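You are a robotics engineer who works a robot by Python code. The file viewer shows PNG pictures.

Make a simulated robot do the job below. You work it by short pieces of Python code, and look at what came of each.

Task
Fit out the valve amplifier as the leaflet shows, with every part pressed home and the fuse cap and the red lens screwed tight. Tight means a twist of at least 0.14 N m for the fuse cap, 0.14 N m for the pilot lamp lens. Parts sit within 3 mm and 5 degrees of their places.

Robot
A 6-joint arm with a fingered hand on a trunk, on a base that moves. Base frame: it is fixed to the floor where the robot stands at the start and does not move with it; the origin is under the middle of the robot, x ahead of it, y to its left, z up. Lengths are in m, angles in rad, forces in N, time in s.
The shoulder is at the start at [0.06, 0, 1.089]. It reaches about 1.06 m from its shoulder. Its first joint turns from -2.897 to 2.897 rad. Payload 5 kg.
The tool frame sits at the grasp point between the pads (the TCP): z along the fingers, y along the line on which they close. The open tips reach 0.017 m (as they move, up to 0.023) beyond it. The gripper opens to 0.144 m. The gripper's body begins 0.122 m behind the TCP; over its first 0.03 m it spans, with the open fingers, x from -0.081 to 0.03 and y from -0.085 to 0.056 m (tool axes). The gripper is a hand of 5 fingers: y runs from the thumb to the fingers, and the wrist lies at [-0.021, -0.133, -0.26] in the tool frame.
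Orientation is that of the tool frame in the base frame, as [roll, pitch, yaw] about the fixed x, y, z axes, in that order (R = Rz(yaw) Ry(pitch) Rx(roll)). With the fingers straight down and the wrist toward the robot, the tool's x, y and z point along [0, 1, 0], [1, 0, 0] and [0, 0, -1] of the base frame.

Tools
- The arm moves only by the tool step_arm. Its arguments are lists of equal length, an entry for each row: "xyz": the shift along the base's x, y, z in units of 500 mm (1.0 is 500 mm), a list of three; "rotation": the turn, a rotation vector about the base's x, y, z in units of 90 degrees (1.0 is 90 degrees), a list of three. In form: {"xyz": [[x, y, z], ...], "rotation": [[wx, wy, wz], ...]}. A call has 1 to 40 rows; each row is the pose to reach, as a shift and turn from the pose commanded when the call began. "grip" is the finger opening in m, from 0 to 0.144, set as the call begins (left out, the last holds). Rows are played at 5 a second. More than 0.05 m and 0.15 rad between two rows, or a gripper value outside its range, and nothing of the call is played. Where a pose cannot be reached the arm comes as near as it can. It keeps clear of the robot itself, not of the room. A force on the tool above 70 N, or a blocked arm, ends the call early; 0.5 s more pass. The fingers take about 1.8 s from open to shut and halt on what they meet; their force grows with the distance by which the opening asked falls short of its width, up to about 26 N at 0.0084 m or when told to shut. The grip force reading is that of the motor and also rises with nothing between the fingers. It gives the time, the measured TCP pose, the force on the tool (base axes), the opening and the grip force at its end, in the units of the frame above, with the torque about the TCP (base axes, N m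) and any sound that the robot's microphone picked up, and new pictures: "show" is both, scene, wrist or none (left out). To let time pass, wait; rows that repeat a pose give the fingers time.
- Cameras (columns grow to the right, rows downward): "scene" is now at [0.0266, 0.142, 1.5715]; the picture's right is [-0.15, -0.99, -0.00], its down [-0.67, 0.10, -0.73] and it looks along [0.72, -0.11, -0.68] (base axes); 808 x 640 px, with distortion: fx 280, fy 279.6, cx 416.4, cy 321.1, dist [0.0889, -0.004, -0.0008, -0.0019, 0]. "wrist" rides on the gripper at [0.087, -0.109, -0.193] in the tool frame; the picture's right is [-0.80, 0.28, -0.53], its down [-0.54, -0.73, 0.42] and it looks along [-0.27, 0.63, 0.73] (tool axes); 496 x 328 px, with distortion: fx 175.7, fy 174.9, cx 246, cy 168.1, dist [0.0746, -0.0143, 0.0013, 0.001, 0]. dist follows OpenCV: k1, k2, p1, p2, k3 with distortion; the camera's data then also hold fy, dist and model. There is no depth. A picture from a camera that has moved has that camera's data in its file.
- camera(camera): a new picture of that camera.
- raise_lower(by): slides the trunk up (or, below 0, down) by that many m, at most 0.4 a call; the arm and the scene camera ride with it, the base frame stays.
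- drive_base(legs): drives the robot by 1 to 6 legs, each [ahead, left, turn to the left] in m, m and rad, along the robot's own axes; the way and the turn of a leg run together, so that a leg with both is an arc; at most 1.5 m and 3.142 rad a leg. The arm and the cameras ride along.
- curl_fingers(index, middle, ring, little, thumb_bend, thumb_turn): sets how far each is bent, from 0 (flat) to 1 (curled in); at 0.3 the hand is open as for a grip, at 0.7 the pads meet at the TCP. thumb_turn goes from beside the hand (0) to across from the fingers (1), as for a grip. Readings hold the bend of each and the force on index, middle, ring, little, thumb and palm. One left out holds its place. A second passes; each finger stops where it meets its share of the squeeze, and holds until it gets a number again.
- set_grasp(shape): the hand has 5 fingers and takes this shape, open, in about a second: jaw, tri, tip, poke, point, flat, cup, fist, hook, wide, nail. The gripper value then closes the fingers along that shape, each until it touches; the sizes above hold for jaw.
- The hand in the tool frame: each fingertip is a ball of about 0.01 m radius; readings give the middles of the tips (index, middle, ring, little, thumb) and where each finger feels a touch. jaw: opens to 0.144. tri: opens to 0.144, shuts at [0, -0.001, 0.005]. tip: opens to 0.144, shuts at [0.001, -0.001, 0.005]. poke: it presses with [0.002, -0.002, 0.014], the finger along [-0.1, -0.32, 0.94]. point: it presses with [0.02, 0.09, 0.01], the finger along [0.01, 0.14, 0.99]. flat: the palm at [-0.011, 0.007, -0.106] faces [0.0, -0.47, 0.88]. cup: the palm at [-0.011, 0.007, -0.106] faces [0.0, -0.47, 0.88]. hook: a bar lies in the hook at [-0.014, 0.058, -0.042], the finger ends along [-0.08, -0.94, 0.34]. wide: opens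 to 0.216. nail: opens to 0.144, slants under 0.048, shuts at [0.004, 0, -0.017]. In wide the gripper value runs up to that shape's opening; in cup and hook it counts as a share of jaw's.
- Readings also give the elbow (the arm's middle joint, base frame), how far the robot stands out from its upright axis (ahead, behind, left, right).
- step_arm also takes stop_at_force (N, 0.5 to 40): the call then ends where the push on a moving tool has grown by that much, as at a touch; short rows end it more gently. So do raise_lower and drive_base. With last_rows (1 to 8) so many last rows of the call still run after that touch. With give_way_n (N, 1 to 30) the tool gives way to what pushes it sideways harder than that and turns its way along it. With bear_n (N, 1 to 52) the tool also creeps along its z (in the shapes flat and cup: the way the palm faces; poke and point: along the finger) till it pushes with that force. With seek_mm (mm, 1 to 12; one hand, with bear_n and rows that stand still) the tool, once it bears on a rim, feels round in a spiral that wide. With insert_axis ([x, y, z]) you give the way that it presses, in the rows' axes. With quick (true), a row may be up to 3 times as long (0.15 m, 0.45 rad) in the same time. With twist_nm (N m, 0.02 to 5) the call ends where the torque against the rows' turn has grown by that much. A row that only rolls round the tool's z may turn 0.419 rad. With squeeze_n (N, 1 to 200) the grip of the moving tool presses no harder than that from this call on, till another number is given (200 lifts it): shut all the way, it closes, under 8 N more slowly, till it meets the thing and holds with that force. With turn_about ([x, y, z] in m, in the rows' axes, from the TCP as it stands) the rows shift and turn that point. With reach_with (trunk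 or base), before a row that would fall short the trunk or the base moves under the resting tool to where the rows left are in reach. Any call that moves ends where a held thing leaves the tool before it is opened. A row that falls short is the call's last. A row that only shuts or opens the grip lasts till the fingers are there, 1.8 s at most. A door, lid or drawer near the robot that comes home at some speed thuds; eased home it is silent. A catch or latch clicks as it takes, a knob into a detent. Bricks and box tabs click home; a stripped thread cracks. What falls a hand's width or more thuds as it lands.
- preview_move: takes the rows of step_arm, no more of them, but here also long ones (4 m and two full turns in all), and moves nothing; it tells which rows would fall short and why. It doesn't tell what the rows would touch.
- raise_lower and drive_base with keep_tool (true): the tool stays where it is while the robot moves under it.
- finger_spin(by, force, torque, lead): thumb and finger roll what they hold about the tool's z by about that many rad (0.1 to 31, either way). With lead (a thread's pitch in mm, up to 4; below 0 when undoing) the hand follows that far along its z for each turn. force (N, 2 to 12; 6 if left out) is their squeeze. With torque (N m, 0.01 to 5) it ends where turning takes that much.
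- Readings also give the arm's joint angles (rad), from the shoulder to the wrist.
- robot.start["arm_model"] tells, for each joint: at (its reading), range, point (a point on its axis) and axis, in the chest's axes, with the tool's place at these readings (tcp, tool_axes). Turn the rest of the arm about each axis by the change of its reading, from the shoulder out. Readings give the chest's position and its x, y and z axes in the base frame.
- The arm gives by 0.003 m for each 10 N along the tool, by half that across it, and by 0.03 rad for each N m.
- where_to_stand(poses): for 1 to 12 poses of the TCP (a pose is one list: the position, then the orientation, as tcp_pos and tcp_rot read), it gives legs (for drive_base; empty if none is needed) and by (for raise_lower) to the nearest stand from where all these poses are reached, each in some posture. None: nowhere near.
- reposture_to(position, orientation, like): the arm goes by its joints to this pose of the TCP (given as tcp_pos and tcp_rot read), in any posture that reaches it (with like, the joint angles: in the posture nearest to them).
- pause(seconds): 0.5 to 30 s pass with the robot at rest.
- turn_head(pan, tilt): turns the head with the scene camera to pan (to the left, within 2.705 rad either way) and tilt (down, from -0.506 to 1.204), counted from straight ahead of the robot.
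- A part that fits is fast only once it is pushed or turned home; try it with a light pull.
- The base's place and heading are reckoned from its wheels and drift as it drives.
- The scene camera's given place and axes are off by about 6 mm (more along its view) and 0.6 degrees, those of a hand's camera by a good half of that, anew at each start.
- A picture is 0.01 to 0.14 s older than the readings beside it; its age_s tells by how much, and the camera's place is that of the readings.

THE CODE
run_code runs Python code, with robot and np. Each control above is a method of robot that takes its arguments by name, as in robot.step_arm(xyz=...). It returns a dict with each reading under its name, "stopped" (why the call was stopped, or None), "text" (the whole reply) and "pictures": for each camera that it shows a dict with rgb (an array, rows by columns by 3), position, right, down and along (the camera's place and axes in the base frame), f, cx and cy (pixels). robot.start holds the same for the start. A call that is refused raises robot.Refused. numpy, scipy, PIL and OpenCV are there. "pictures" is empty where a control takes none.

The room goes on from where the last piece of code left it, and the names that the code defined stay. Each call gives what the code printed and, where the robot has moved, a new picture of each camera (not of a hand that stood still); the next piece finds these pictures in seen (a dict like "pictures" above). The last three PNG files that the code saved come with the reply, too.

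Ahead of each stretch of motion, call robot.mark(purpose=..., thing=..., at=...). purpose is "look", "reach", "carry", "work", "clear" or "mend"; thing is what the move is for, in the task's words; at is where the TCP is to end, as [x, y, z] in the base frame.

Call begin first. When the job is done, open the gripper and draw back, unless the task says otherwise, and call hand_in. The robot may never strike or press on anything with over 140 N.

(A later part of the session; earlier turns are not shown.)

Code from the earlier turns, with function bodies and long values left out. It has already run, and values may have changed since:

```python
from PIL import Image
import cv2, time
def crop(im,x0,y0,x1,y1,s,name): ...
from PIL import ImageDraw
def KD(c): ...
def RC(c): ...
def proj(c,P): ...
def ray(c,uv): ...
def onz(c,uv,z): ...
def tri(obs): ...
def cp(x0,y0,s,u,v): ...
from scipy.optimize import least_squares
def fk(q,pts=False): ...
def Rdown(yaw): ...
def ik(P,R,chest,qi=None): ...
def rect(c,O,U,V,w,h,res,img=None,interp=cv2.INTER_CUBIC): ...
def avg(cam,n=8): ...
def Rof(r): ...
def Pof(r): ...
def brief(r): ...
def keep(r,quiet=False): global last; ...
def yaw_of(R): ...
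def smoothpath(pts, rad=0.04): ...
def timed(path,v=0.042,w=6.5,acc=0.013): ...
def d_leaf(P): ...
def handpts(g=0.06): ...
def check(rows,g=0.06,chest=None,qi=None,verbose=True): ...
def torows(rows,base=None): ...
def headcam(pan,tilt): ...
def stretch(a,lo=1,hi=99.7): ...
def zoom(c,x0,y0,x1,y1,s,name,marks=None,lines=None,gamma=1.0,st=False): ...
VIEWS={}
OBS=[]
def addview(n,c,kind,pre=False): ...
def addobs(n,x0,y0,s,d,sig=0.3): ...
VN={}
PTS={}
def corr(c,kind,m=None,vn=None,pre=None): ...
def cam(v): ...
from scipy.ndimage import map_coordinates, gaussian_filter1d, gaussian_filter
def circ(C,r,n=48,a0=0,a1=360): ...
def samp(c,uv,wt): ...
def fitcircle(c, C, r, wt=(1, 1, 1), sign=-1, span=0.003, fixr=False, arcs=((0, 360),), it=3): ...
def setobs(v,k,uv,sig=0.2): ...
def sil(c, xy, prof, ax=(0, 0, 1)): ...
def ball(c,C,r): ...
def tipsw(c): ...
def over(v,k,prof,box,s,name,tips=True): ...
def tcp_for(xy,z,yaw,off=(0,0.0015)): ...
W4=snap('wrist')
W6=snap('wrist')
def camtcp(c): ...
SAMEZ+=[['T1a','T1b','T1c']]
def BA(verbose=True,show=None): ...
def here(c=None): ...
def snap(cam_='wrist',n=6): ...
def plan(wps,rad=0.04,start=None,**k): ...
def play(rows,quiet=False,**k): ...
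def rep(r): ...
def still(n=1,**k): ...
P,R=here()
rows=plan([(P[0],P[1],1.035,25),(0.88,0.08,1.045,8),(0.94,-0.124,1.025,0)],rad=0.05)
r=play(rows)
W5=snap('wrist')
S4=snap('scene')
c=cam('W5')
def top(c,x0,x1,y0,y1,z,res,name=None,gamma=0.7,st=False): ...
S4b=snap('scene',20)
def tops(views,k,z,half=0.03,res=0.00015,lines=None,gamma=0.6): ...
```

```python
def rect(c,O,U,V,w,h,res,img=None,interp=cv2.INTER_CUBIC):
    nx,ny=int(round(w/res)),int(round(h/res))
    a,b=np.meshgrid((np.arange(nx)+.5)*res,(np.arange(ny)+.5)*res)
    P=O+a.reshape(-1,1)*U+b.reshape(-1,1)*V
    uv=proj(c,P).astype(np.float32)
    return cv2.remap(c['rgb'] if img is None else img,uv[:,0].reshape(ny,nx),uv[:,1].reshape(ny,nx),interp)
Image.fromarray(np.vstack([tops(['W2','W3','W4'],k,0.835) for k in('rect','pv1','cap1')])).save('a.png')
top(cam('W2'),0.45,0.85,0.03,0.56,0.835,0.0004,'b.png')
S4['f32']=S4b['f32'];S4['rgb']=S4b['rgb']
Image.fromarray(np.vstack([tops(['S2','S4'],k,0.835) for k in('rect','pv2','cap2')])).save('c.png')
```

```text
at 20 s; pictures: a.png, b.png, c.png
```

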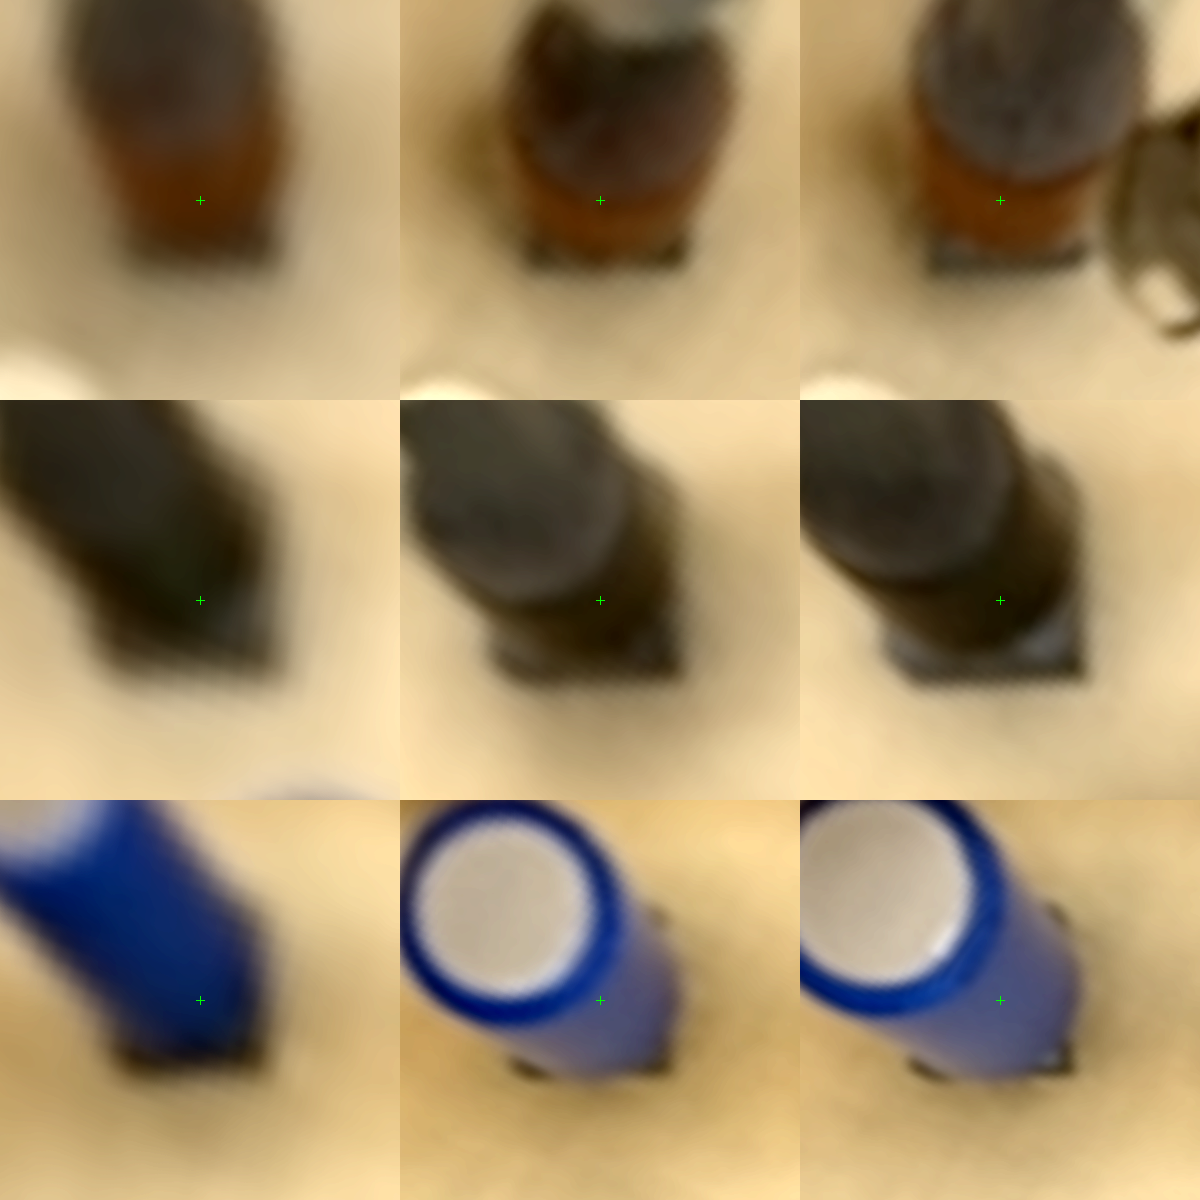

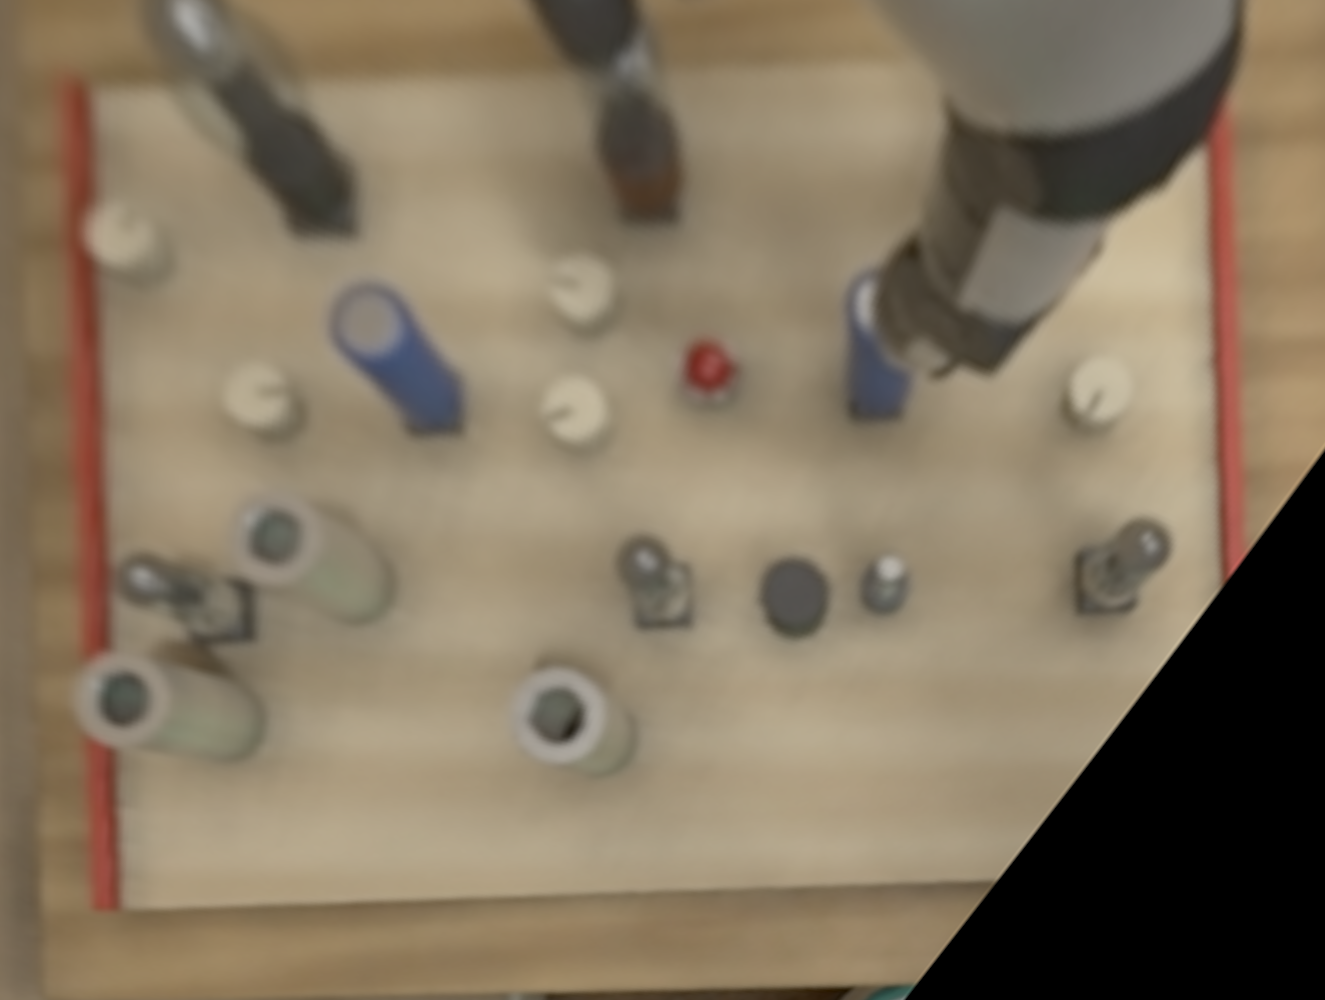

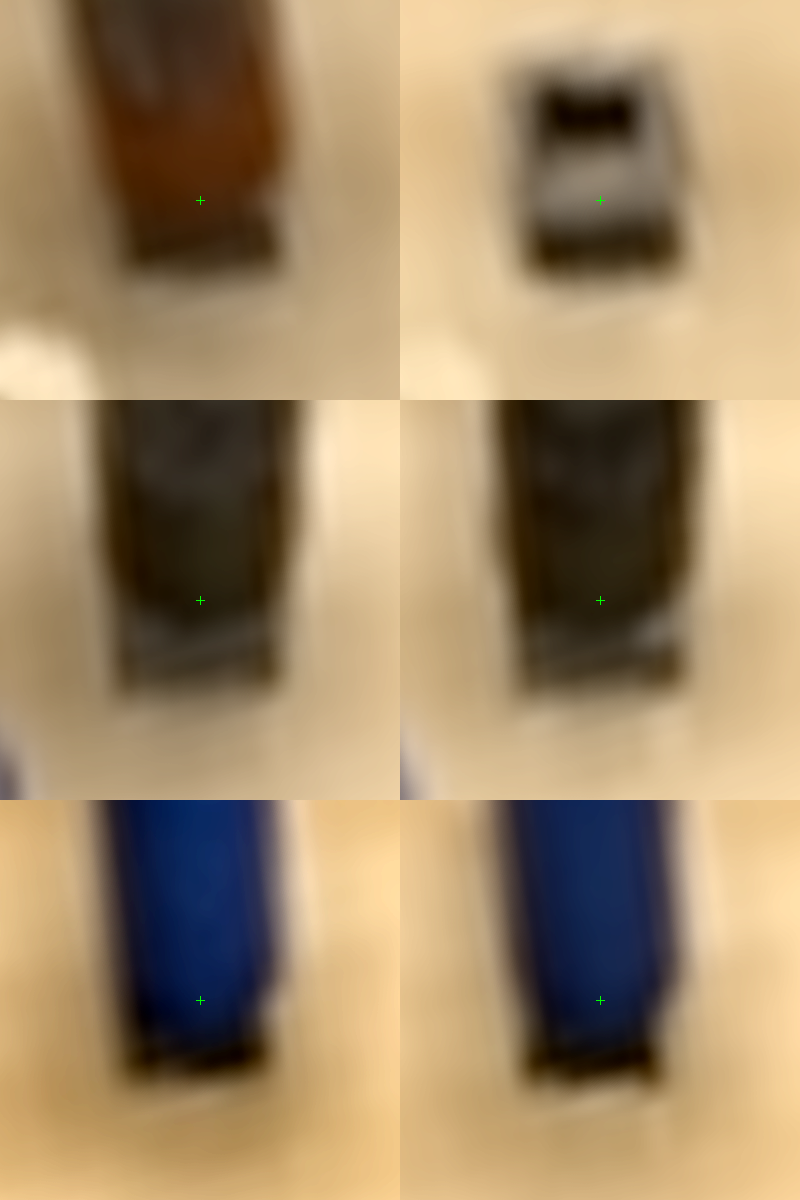

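```python
AMPYAW=-0.64;TRAYYAW=2.0
yw=24.8+AMPYAW-TRAYYAW
g=tcp_for(PTS['Sb'],0.962,yw,(-0.0009,0.0009))
rows=plan([g+[0,0,0.02,0],g],rad=0.015,v=0.025,acc=0.008)
Q,cl=check(rows,0.03)
r=play(rows); print(g,r['fingertips'],r.get('touch'))
W6p=W6;W6p['P'],W6p['R']=camtcp(W6p)
W6=snap('wrist',10);addview('W6',W6,'w'); S5=snap('scene',10);addview('S5',S5,'s')
zoom(cam('W6'),60,110,380,328,4,'a.png',marks=list(PTS.values()),gamma=0.7)
zoom(cam('W6'),195,180,265,250,14,'b.png',lines=[circ(PTS['Sb'],0.016)],gamma=0.7)
zoom(cam('S5'),545,355,590,405,20,'c.png',st=True)
```

```text
rows 8 ikerr 0.0000 clear leaf/wall/back/shelf [0.1    0.5446 0.0022 0.0495] at [7 0 6 0] min|q6| 0.82 max dq [0.02 0.05 0.   0.05 0.07 0.06 0.16] qend [ 0.29  0.83  0.    1.02  0.28  0.98 -1.21]
t 21.8 P [ 0.949  -0.1309  0.9603] yaw 22.1 tilt [-0.2   0.11] F [-0.5, -0.1, -1.0] T [0.0, 0.0, 0.0] w 0.0195 gf 14.4 ff [7.0, 7.7, 0.1, 0.1, 12.3, 0.1] stop None
[ 0.951  -0.1301  0.962  22.16  ] [[0.0124, 0.0154, 0.0062], [-0.0114, 0.0188, 0.0055], [-0.0346, -0.0065, -0.0925], [-0.0534, -0.008, -0.1004], [0.0003, -0.0241, 0.0039]] [[0.0088, 0.0101, 0.0066], [-0.0081, 0.0123, 0.005], None, None, [-0.0011, -0.0158, 0.0048]]
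at 22 s; pictures: scene, wrist, a.png, b.png, c.png
```

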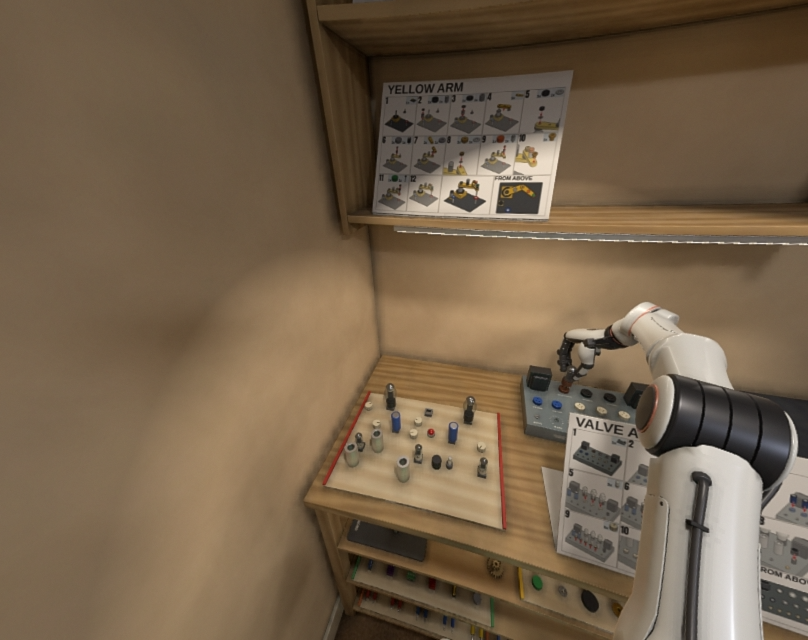

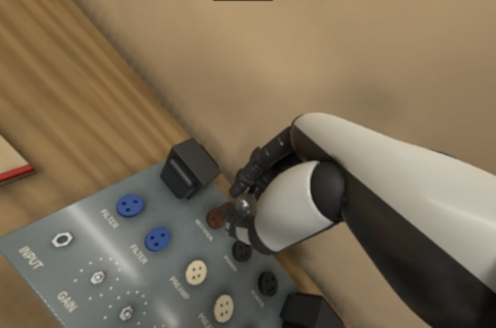

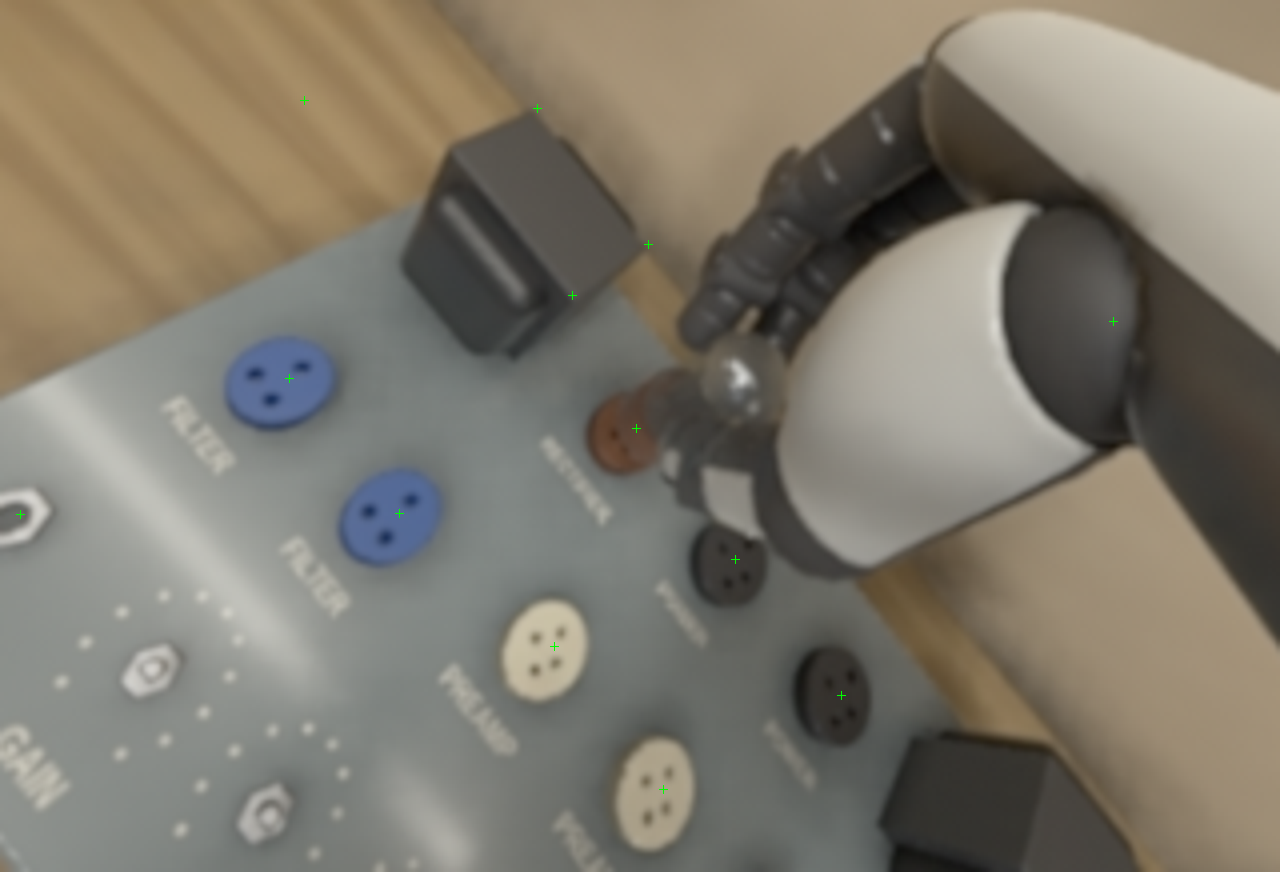

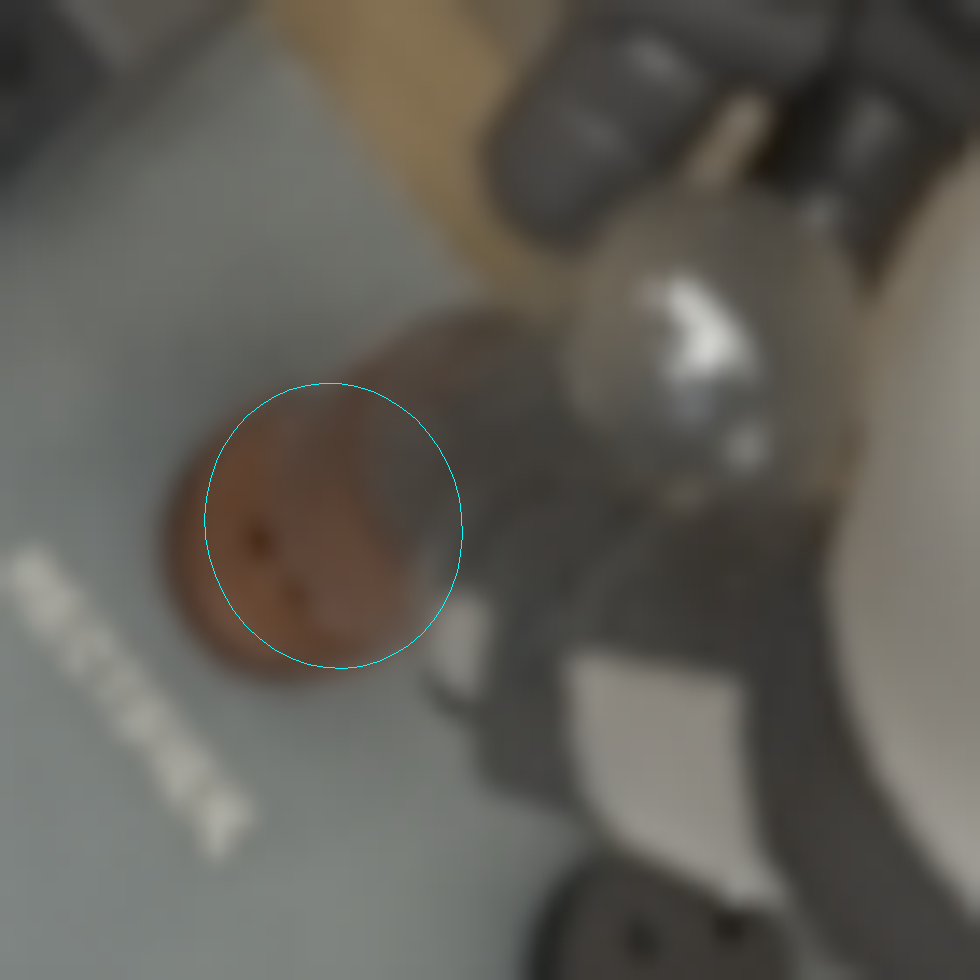

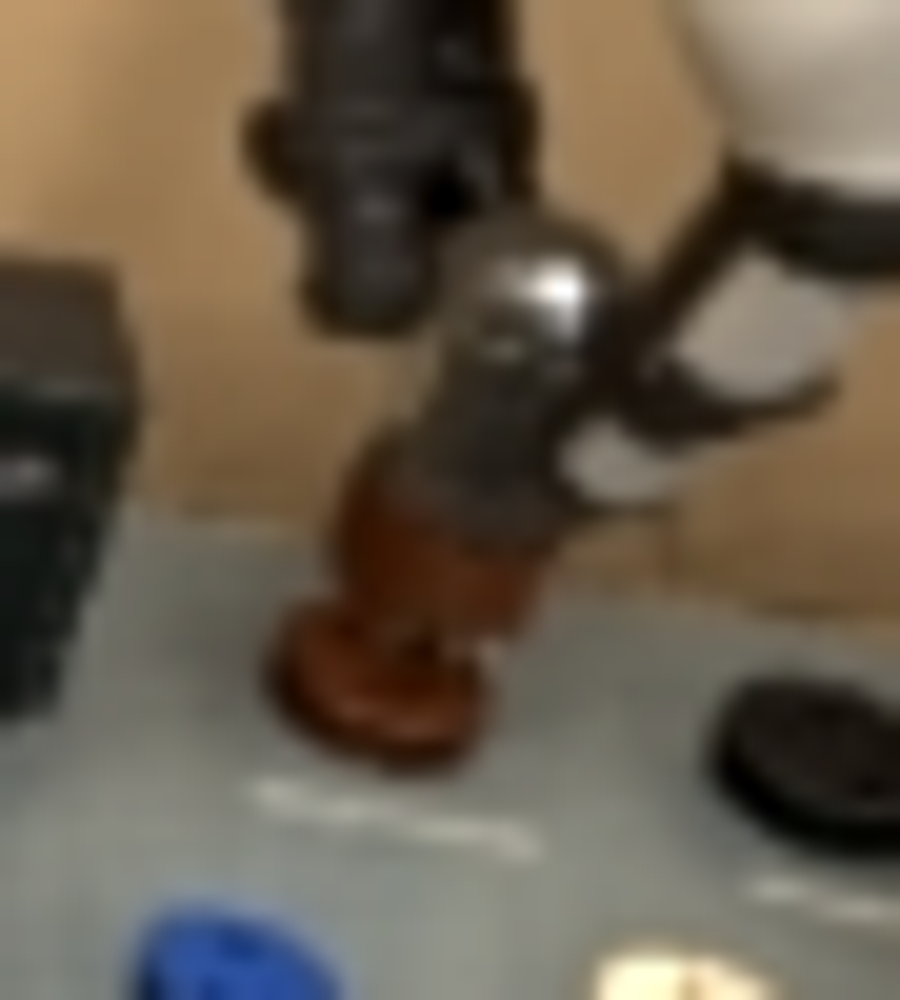

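```python
def blob(c,P,sign=-1,sig=0.0012,win=0.002,wt=(1,1,1)):
    res=0.0002;half=win+4*sig+0.001;half=round(half/res)*res
    uv=proj(c,P)[0]
    if not(5<uv[0]<c['rgb'].shape[1]-5 and 5<uv[1]<c['rgb'].shape[0]-5): return None,0
    im=rect(c,np.array([P[0]+half,P[1]+half,P[2]]),np.array([0,-1.,0]),np.array([-1.,0,0]),2*half,2*half,res,img=c['f32'])@np.array(wt,float)/sum(wt)
    d=sign*(gaussian_filter(im,sig/res*0.7,mode='nearest')-gaussian_filter(im,sig/res*1.3,mode='nearest'));n=d.shape[0];k=int(win/res);m=n//2
    sub=d[m-k:m+k,m-k:m+k];i,j=np.unravel_index(sub.argmax(),sub.shape)
    if min(i,j)==0 or max(i,j)==2*k-1: return None,0
    i+=m-k;j+=m-k
    di=0.5*(d[i-1,j]-d[i+1,j])/(d[i-1,j]-2*d[i,j]+d[i+1,j]);dj=0.5*(d[i,j-1]-d[i,j+1])/(d[i,j-1]-2*d[i,j]+d[i,j+1])
    return np.array([P[0]+half-(i+di+.5)*res,P[1]+half-(j+dj+.5)*res,P[2]]),d[i,j]
# initial feature places from the rectified W5 picture
c5=cam('W5');zr=PTS['Sb'][2]
def fromtop(u,v,z):
    P=np.array([0.98-v*0.0002,0.0-u*0.0002,zr]);return onz(c5,proj(c5,P)[0],z)
F={}
for s,L in dict(Sb=[(626,110),(686,110),(637,167),(673,167)],Sc1=[(203,501),(175,553),(223,558)],Sc2=[(482,503),(455,556),(503,560)],Ss1=[(814,455),(787,486),(840,489),(821,517)],Ss2=[(1104,456),(1076,490),(1128,492),(1111,519)],Ss3=[(1397,458),(1369,492),(1422,491),(1406,521)]).items():
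    for i,uv in enumerate(L): F['h%s_%d'%(s,i)]=fromtop(*uv,PTS[s][2])
for kk,L in {1:[(374,890),(351,857),(348,817),(362,779),(394,752),(433,744),(472,754),(502,781),(516,819),(512,858),(489,891)],2:[None,(583,858),(579,819),(595,781),(626,755),(665,747),(704,755),(734,783),(748,821)],3:[None,None,(811,821),(827,783),(858,757),(897,748),(936,757)]}.items():
    for i,uv in enumerate(L):
        if uv: F['d%d_%d'%(kk,i)]=fromtop(*uv,0.880)
for n,P_ in F.items():
    B,s=blob(c5,P_,-1 if n[0]=='h' else 1)
    if B is not None: PTS[n]=B;setobs('W5',n,proj(c5,B)[0],0.15)
    else: print('miss',n)
addobs('W6',60,110,4,dict(Sc1=(281,382),Sc2=(391,516),Ss1=(545,650),Ss2=(655,794),Sp1=(731,564),Sp2=(836,695),T1a=(529,112),T1b=(645,246),T1c=(565,301)),0.3)
def pnp(v,names=None,prior=(0.003,0.005)):
    V=VIEWS[v];ob=[o for o in OBS if o[0]==v and (names is None or o[1] in names)]
    X=np.array([PTS[o[1]] for o in ob]);U=np.array([o[2] for o in ob]);sg=np.array([o[3] for o in ob])[:,None]
    s=least_squares(lambda x:np.r_[((proj(corr(V['c'],V['kind'],None,x),X)-U)/sg).ravel(),x[:3]/prior[0],x[3:]/prior[1]],np.zeros(6),x_scale=0.001,loss='soft_l1',f_scale=2)
    VN[v]=s.x;e=proj(cam(v),X)-U;return s.x*1000,np.sqrt((e**2).mean()),len(ob)
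print(pnp('W6'))
c6=cam('W6');ok=[]
for n in F:
    if n.startswith('hSb') or n not in PTS: continue
    B,s=blob(c6,PTS[n],-1 if n[0]=='h' else 1)
    if B is not None and s>1: setobs('W6',n,proj(c6,B)[0],0.15);ok.append(n)
print(len(ok),pnp('W6'))
SAMEZ=[g for g in SAMEZ if g[0] not in('Sb','Sc1')]+[[n for n in F if n[0]=='d'],['Sb','Sp1','Sp2']+[n for n in F if n.startswith('hSb')],['Sc1','Sc2']+[n for n in F if n.startswith('hSc')],['Ss1','Ss2','Ss3']+[n for n in F if n.startswith('hSs')]]
SIGW=[.001]*3+[.002]*3
BA(show=['S','rect','d1_5','k1'])
print({v:np.round(VN[v]*1000,1) for v in VN if v[0]=='W'})
top(cam('W6'),0.76,0.98,-0.30,0.0,PTS['Sb'][2],0.0002,'a.png');
```

```text
miss d1_10
miss d3_2
(array([ 2.2017, -0.6357,  1.6003, -0.9893,  3.3529, -0.211 ]), np.float64(0.3797666143646464), 9)
32 (array([ 2.0635, -0.5687,  1.055 , -3.1737,  1.4954, -1.3997]), np.float64(0.2747602687670463), 41)
w [ 0.0038  0.0009  0.0017  0.0009  0.0015 -0.0016] sd [0.002  0.0017 0.002  0.0025 0.0024 0.002 ]
s [ 0.0002  0.0025 -0.0088  0.003  -0.0023 -0.0007] pre [ 0.0005 -0.0001 -0.002 ]
W4 rms 0.08 vn [ 0.1  0.7 -0.3 -1.  -0.   0.6] []
W5 rms 0.09 vn [-1.2  0.3  0.  -0.5 -0.1 -0.1] []
S4 rms 0.23 vn [ 0.  -0.  -0.1 -0.1  0.3  0.3] []
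W6 rms 0.10 vn [ 0.4 -0.2  0.8 -0.   0.7  0.5] []
Sb [ 0.95   -0.1318  0.8875] [2.1 2.  2.8]
Sc1 [ 0.8706 -0.0414  0.8876] [1.8 1.8 2.6]
Sc2 [ 0.87   -0.097   0.8876] [1.8 1.8 2.6]
Sp1 [ 0.948  -0.1974  0.8875] [2.1 2.  2.8]
Sp2 [ 0.9483 -0.2629  0.8875] [2.1 2.1 2.8]
Ss1 [ 0.8797 -0.1633  0.8884] [1.9 1.9 2.7]
Ss2 [ 0.8791 -0.2213  0.8884] [1.9 1.9 2.7]
Ss3 [ 0.8785 -0.2792  0.8884] [2.  2.1 2.7]
d1_5 [ 0.8281 -0.0888  0.8767] [1.8 1.7 2.7]
k1 [0.7468 0.5019 0.8489] [2.2 2.2 2.7]
rect [0.7701 0.299  0.9113] [2.8 1.9 3.7]
{'W0': array([ 0.2, -0.4, -0.6, -1.3,  0.4, -0.9]), 'W1': array([ 0.5, -0.1, -0.1,  1.8,  0.2,  0.3]), 'W2': array([-0.3,  0.4,  0.4,  2.5,  0.5,  0.6]), 'W3': array([ 0.3, -0.7, -0.1, -1.1,  0.3, -0.7]), 'W4': array([ 0.1,  0.7, -0.3, -1. , -0. ,  0.6]), 'W5': array([-1.2,  0.3,  0. , -0.5, -0.1, -0.1]), 'W6': array([ 0.4, -0.2,  0.8, -0. ,  0.7,  0.5])}
at 22 s; pictures: a.png
```

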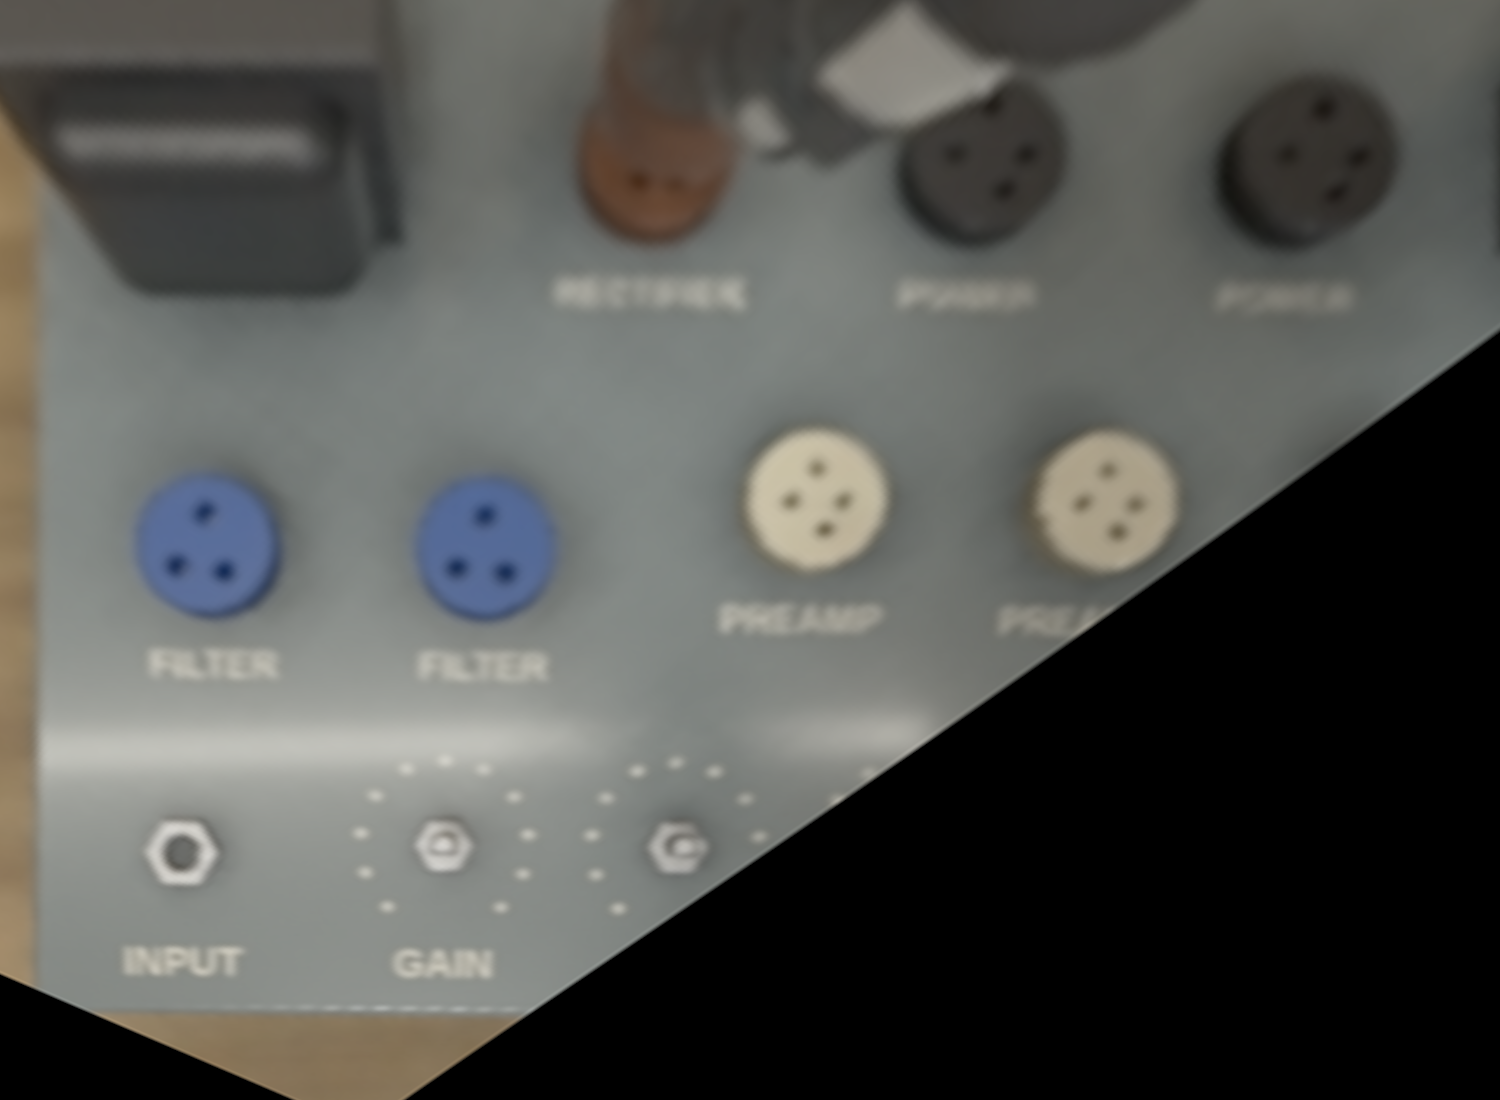

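```python
def toC(c,P): return (np.atleast_2d(P)-c['position'])@RC(c).T
def toW(c,Q): return np.atleast_2d(Q)@RC(c)+c['position']
xy=(PTS['pv1']+PTS['pv2'])[:2]/2; c4=cam('W4'); print(xy)
def tile(cs,box,s,linesC,gamma=0.6):
    out=[]
    for c in cs:
        zoom(c,*box,s,'tmp.jpg',lines=[toW(c,L) for L in linesC],gamma=gamma,st=True);out.append(np.array(Image.open('tmp.jpg')))
    return out
for v in ('W3','W4'):
    print(v,fitcircle(cam(v),[xy[0],xy[1],0.8435],0.0145,wt=(1,-1,0),arcs=((100,250),),span=0.003))
LC=[toC(c4,L) for L in [circ([xy[0],xy[1],0.8435],0.0145),circ([xy[0],xy[1],0.866],0.015),ball(c4,np.r_[xy,0.911],0.0135)]]
T=tile([c4,corr(W6p,'w'),cam('W5'),cam('W6')],(205,185,265,235),11,LC)
Image.fromarray(np.vstack([np.hstack(T[:2]),np.hstack(T[2:])])).save('a.png')
B=toC(c4,[xy[0],xy[1],0.8435]);print('base now',toW(cam('W6'),B),'socket',PTS['Sb'],[PTS['hSb_%d'%i] for i in range(4)])
```

```text
[0.7707 0.2981]
W3 (array([0.7745, 0.2983, 0.8435]), np.float64(0.016374370102685797), np.float64(0.00010252195245954071))
W4 (array([0.7723, 0.2986, 0.8435]), np.float64(0.014782701399247164), np.float64(0.00022781091913810049))
base now [[ 0.9494 -0.1339  0.9074]] socket [ 0.95   -0.1318  0.8875] [array([ 0.9556, -0.1259,  0.8875]), array([ 0.9556, -0.1383,  0.8875]), array([ 0.9443, -0.1284,  0.8875]), array([ 0.9441, -0.1357,  0.8875])]
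at 22 s; pictures: a.png
```

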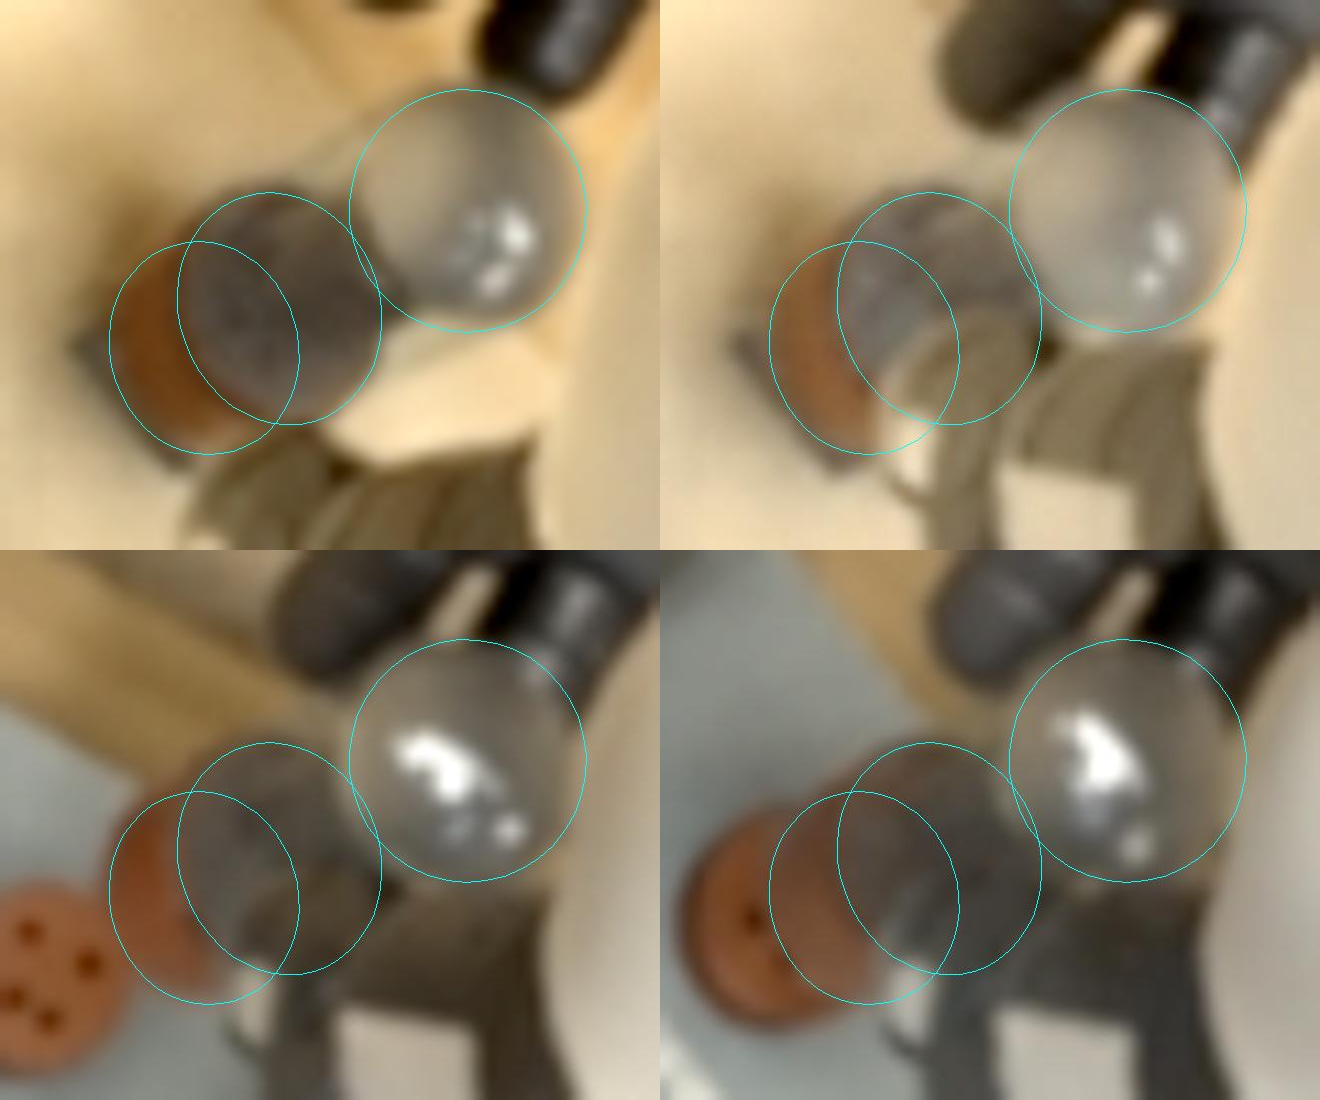

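```python
def ascam(c,ref):
    o=dict(c);o.update({k:ref[k] for k in('position','right','down','along')});return o
for nm,c in (('W4',c4),('W6p',W6p),('W5',W5),('W6',W6)):
    cc=ascam(c,c4)
    out=[]
    for wt in((1,-1,0),(1,-1.2,0),(1,-1.4,0)):
        C,rr,e=fitcircle(cc,[xy[0]+0.001,xy[1]+0.001,0.8435],0.0145,wt=wt,arcs=((85,235),),span=0.003,fixr=True);out.append((np.round((C[:2]-xy)*1000,2).tolist(),round(e*1000,2)))
    print(nm,out)
def chrom(c):
    f=c['f32'];ch=(f[...,0]-f[...,1])/(f.sum(2)+10);o=dict(c);o['f32']=np.repeat(np.clip(ch*1200,0,255)[...,None],3,2);o['rgb']=o['f32'].astype(np.uint8);return o
ims=[top(chrom(ascam(c,c4)),xy[0]-0.03,xy[0]+0.03,xy[1]-0.03,xy[1]+0.03,0.8435,0.00015,gamma=1) for c in (W4,W6p,W5,W6)]
ims2=[tops([ascam(c,c4)],np.r_[xy,0],0.8435,lines=[circ(np.r_[xy,0],0.0145)]) for c in (W4,W6p,W5,W6)]
Image.fromarray(np.vstack([np.hstack(ims),np.hstack(ims2)])).save('a.png')
ims2=[tops([ascam(c,c4)],np.r_[xy,0],0.911,lines=[circ(np.r_[xy,0],0.0135)]) for c in (W4,W6p,W5,W6)]
Image.fromarray(np.hstack(ims2)).save('b.png')
```

```text
W4 [([1.2, 0.72], np.float64(0.23)), ([1.44, 1.0], np.float64(0.21)), ([1.55, 1.11], np.float64(0.19))]
W6p [([0.74, 1.04], np.float64(0.25)), ([0.96, 1.23], np.float64(0.3)), ([-1.16, -1.21], np.float64(0.48))]
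W5 [([-0.04, 1.29], np.float64(0.11)), ([-0.18, 1.48], np.float64(0.09)), ([-0.2, 1.57], np.float64(0.08))]
W6 [([2.01, -1.55], np.float64(0.16)), ([2.63, 1.38], np.float64(0.16)), ([2.62, 1.27], np.float64(0.15))]
at 22 s; pictures: a.png, b.png
```

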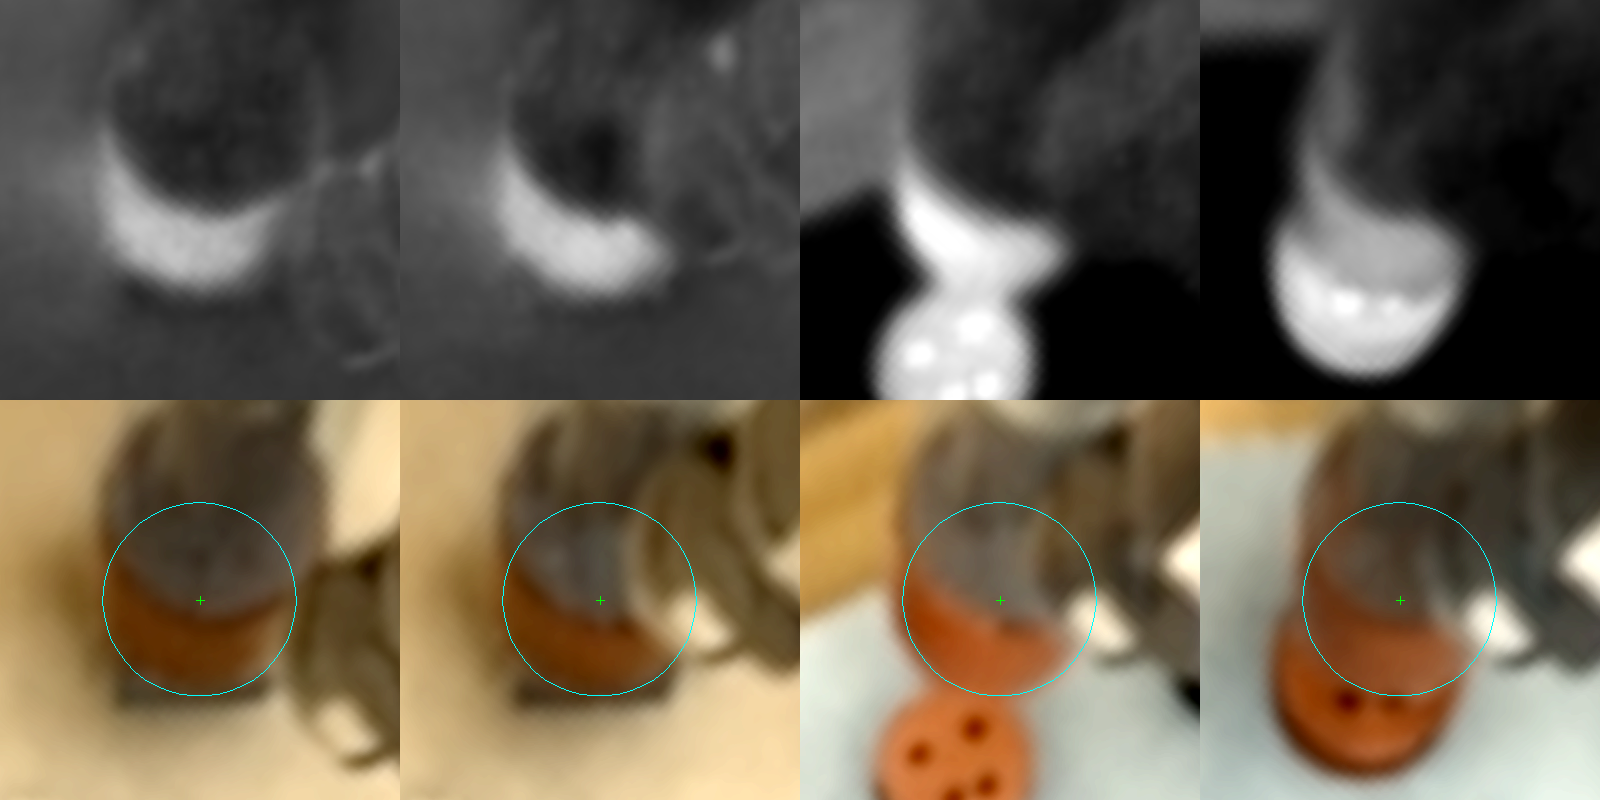

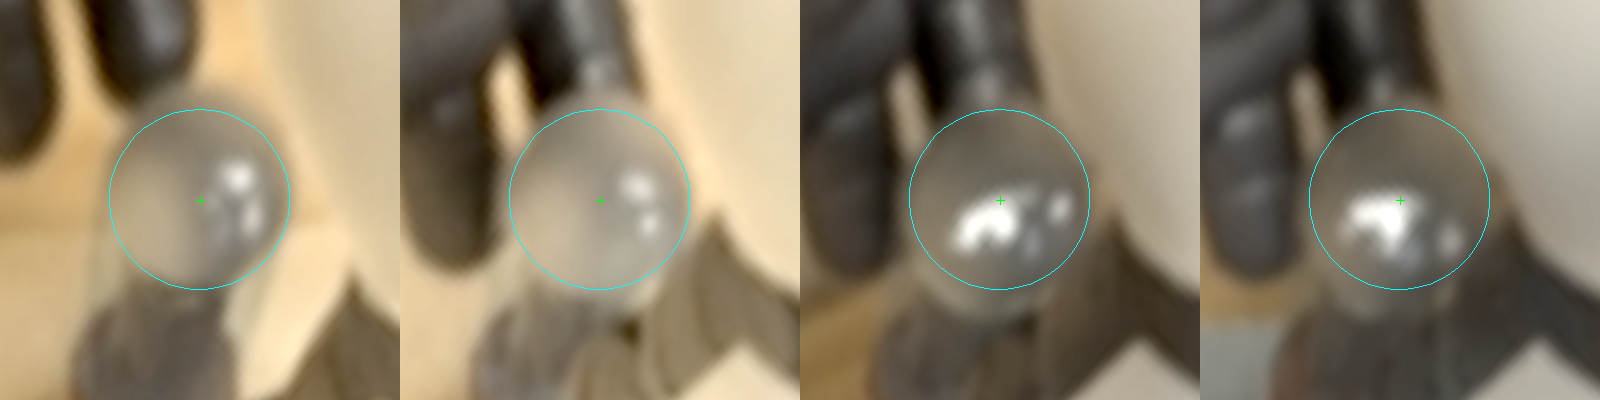

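```python
def rel(ds,yaws=None,**k):
    ds=np.array(ds,float);rot=[[0,0,(0 if yaws is None else yaws[i])/90] for i in range(len(ds))]
    r=keep(robot.step_arm(xyz=(ds/0.5).tolist(),rotation=rot,**k),True);here();rep(r);return r
robot.mark(purpose='work',thing='brown-based valve',at=[0.951,-0.13,0.94])
dx,dy=0.0019,0.0014
r=rel([[dx,dy,-0.004],[dx,dy,-0.007],[dx,dy,-0.009],[dx,dy,-0.011],[dx,dy,-0.013],[dx,dy,-0.015],[dx,dy,-0.017]],stop_at_force=3)
print(r['text'])
W7=snap('wrist',8);S6=snap('scene',8)
zoom(corr(W7,'w'),195,180,265,250,14,'b.png',gamma=0.7)
zoom(S6,545,355,590,405,20,'c.png',st=True)
```

```text
t 23.5 P [ 0.9507 -0.1296  0.951 ] yaw 22.1 tilt [-0.32  0.1 ] F [-0.3, 0.2, 0.6] T [0.01, 0.04, 0.02] w 0.0206 gf 17.3 ff [9.6, 8.4, 0.0, 0.1, 14.9, 0.0] stop stopped in row 6: the force on the tool changed by as much as was asked; the commanded pose now lies on the row's line, as far along as the tool got
    {'stopped in row 6': "the force on the tool changed by as much as was asked; the commanded pose now lies on the row's line, as far along as the tool got"}
time_s: 23.5
tcp_pos: [0.9497, -0.1306, 0.9526]
tcp_rot: [-3.14, -0.004, 1.956]
force: [-0.3, 0.2, 0.6]
wrist_torque: [0.01, 0.04, 0.02]
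width: 0.0206
gripper_force: 17.3
shape: tri
bend: [0.67, 0.66, 1.0, 1.0, 0.63, 1.0]
finger forces: [9.6, 8.4, 0.0, 0.1, 14.9, 0.0]
fingertips: [[0.0119, 0.0166, 0.0046], [-0.0134, 0.0188, 0.0045], [-0.0346, -0.0065, -0.0925], [-0.0534, -0.008, -0.1004], [0.0003, -0.0241, 0.0039]]
touch: [[0.0083, 0.0109, 0.0052], [-0.0099, 0.0118, 0.0051], -, -, [-0.0014, -0.0157, 0.0047]]
joint angles: [0.291, 0.841, 0.0, 1.025, 0.286, 0.963, -1.213]
elbow: [0.4451, -0.0807, 1.297]
joints allow a turn about the tool's z of: [1.92, -0.524]
trunk travel left (down, up): [-0.498, 0.092]
robot x, y, heading: [0.1118, 0.0017, -0.004]
stands out: [0.92, 0.319, 0.319, 0.319]
chest position: [0.1121, 0.0, 1.0886]
chest axes: [[1.0, -0.0017, -0.0017], [0.0017, 1.0, 0.0001], [0.0017, -0.0001, 1.0]]
head pan, tilt: [0.25, 0.552]
stopped in row 6: the force on the tool changed by as much as was asked; the commanded pose now lies on the row's line, as far along as the tool got
at 23 s; pictures: scene, wrist, b.png, c.png
```

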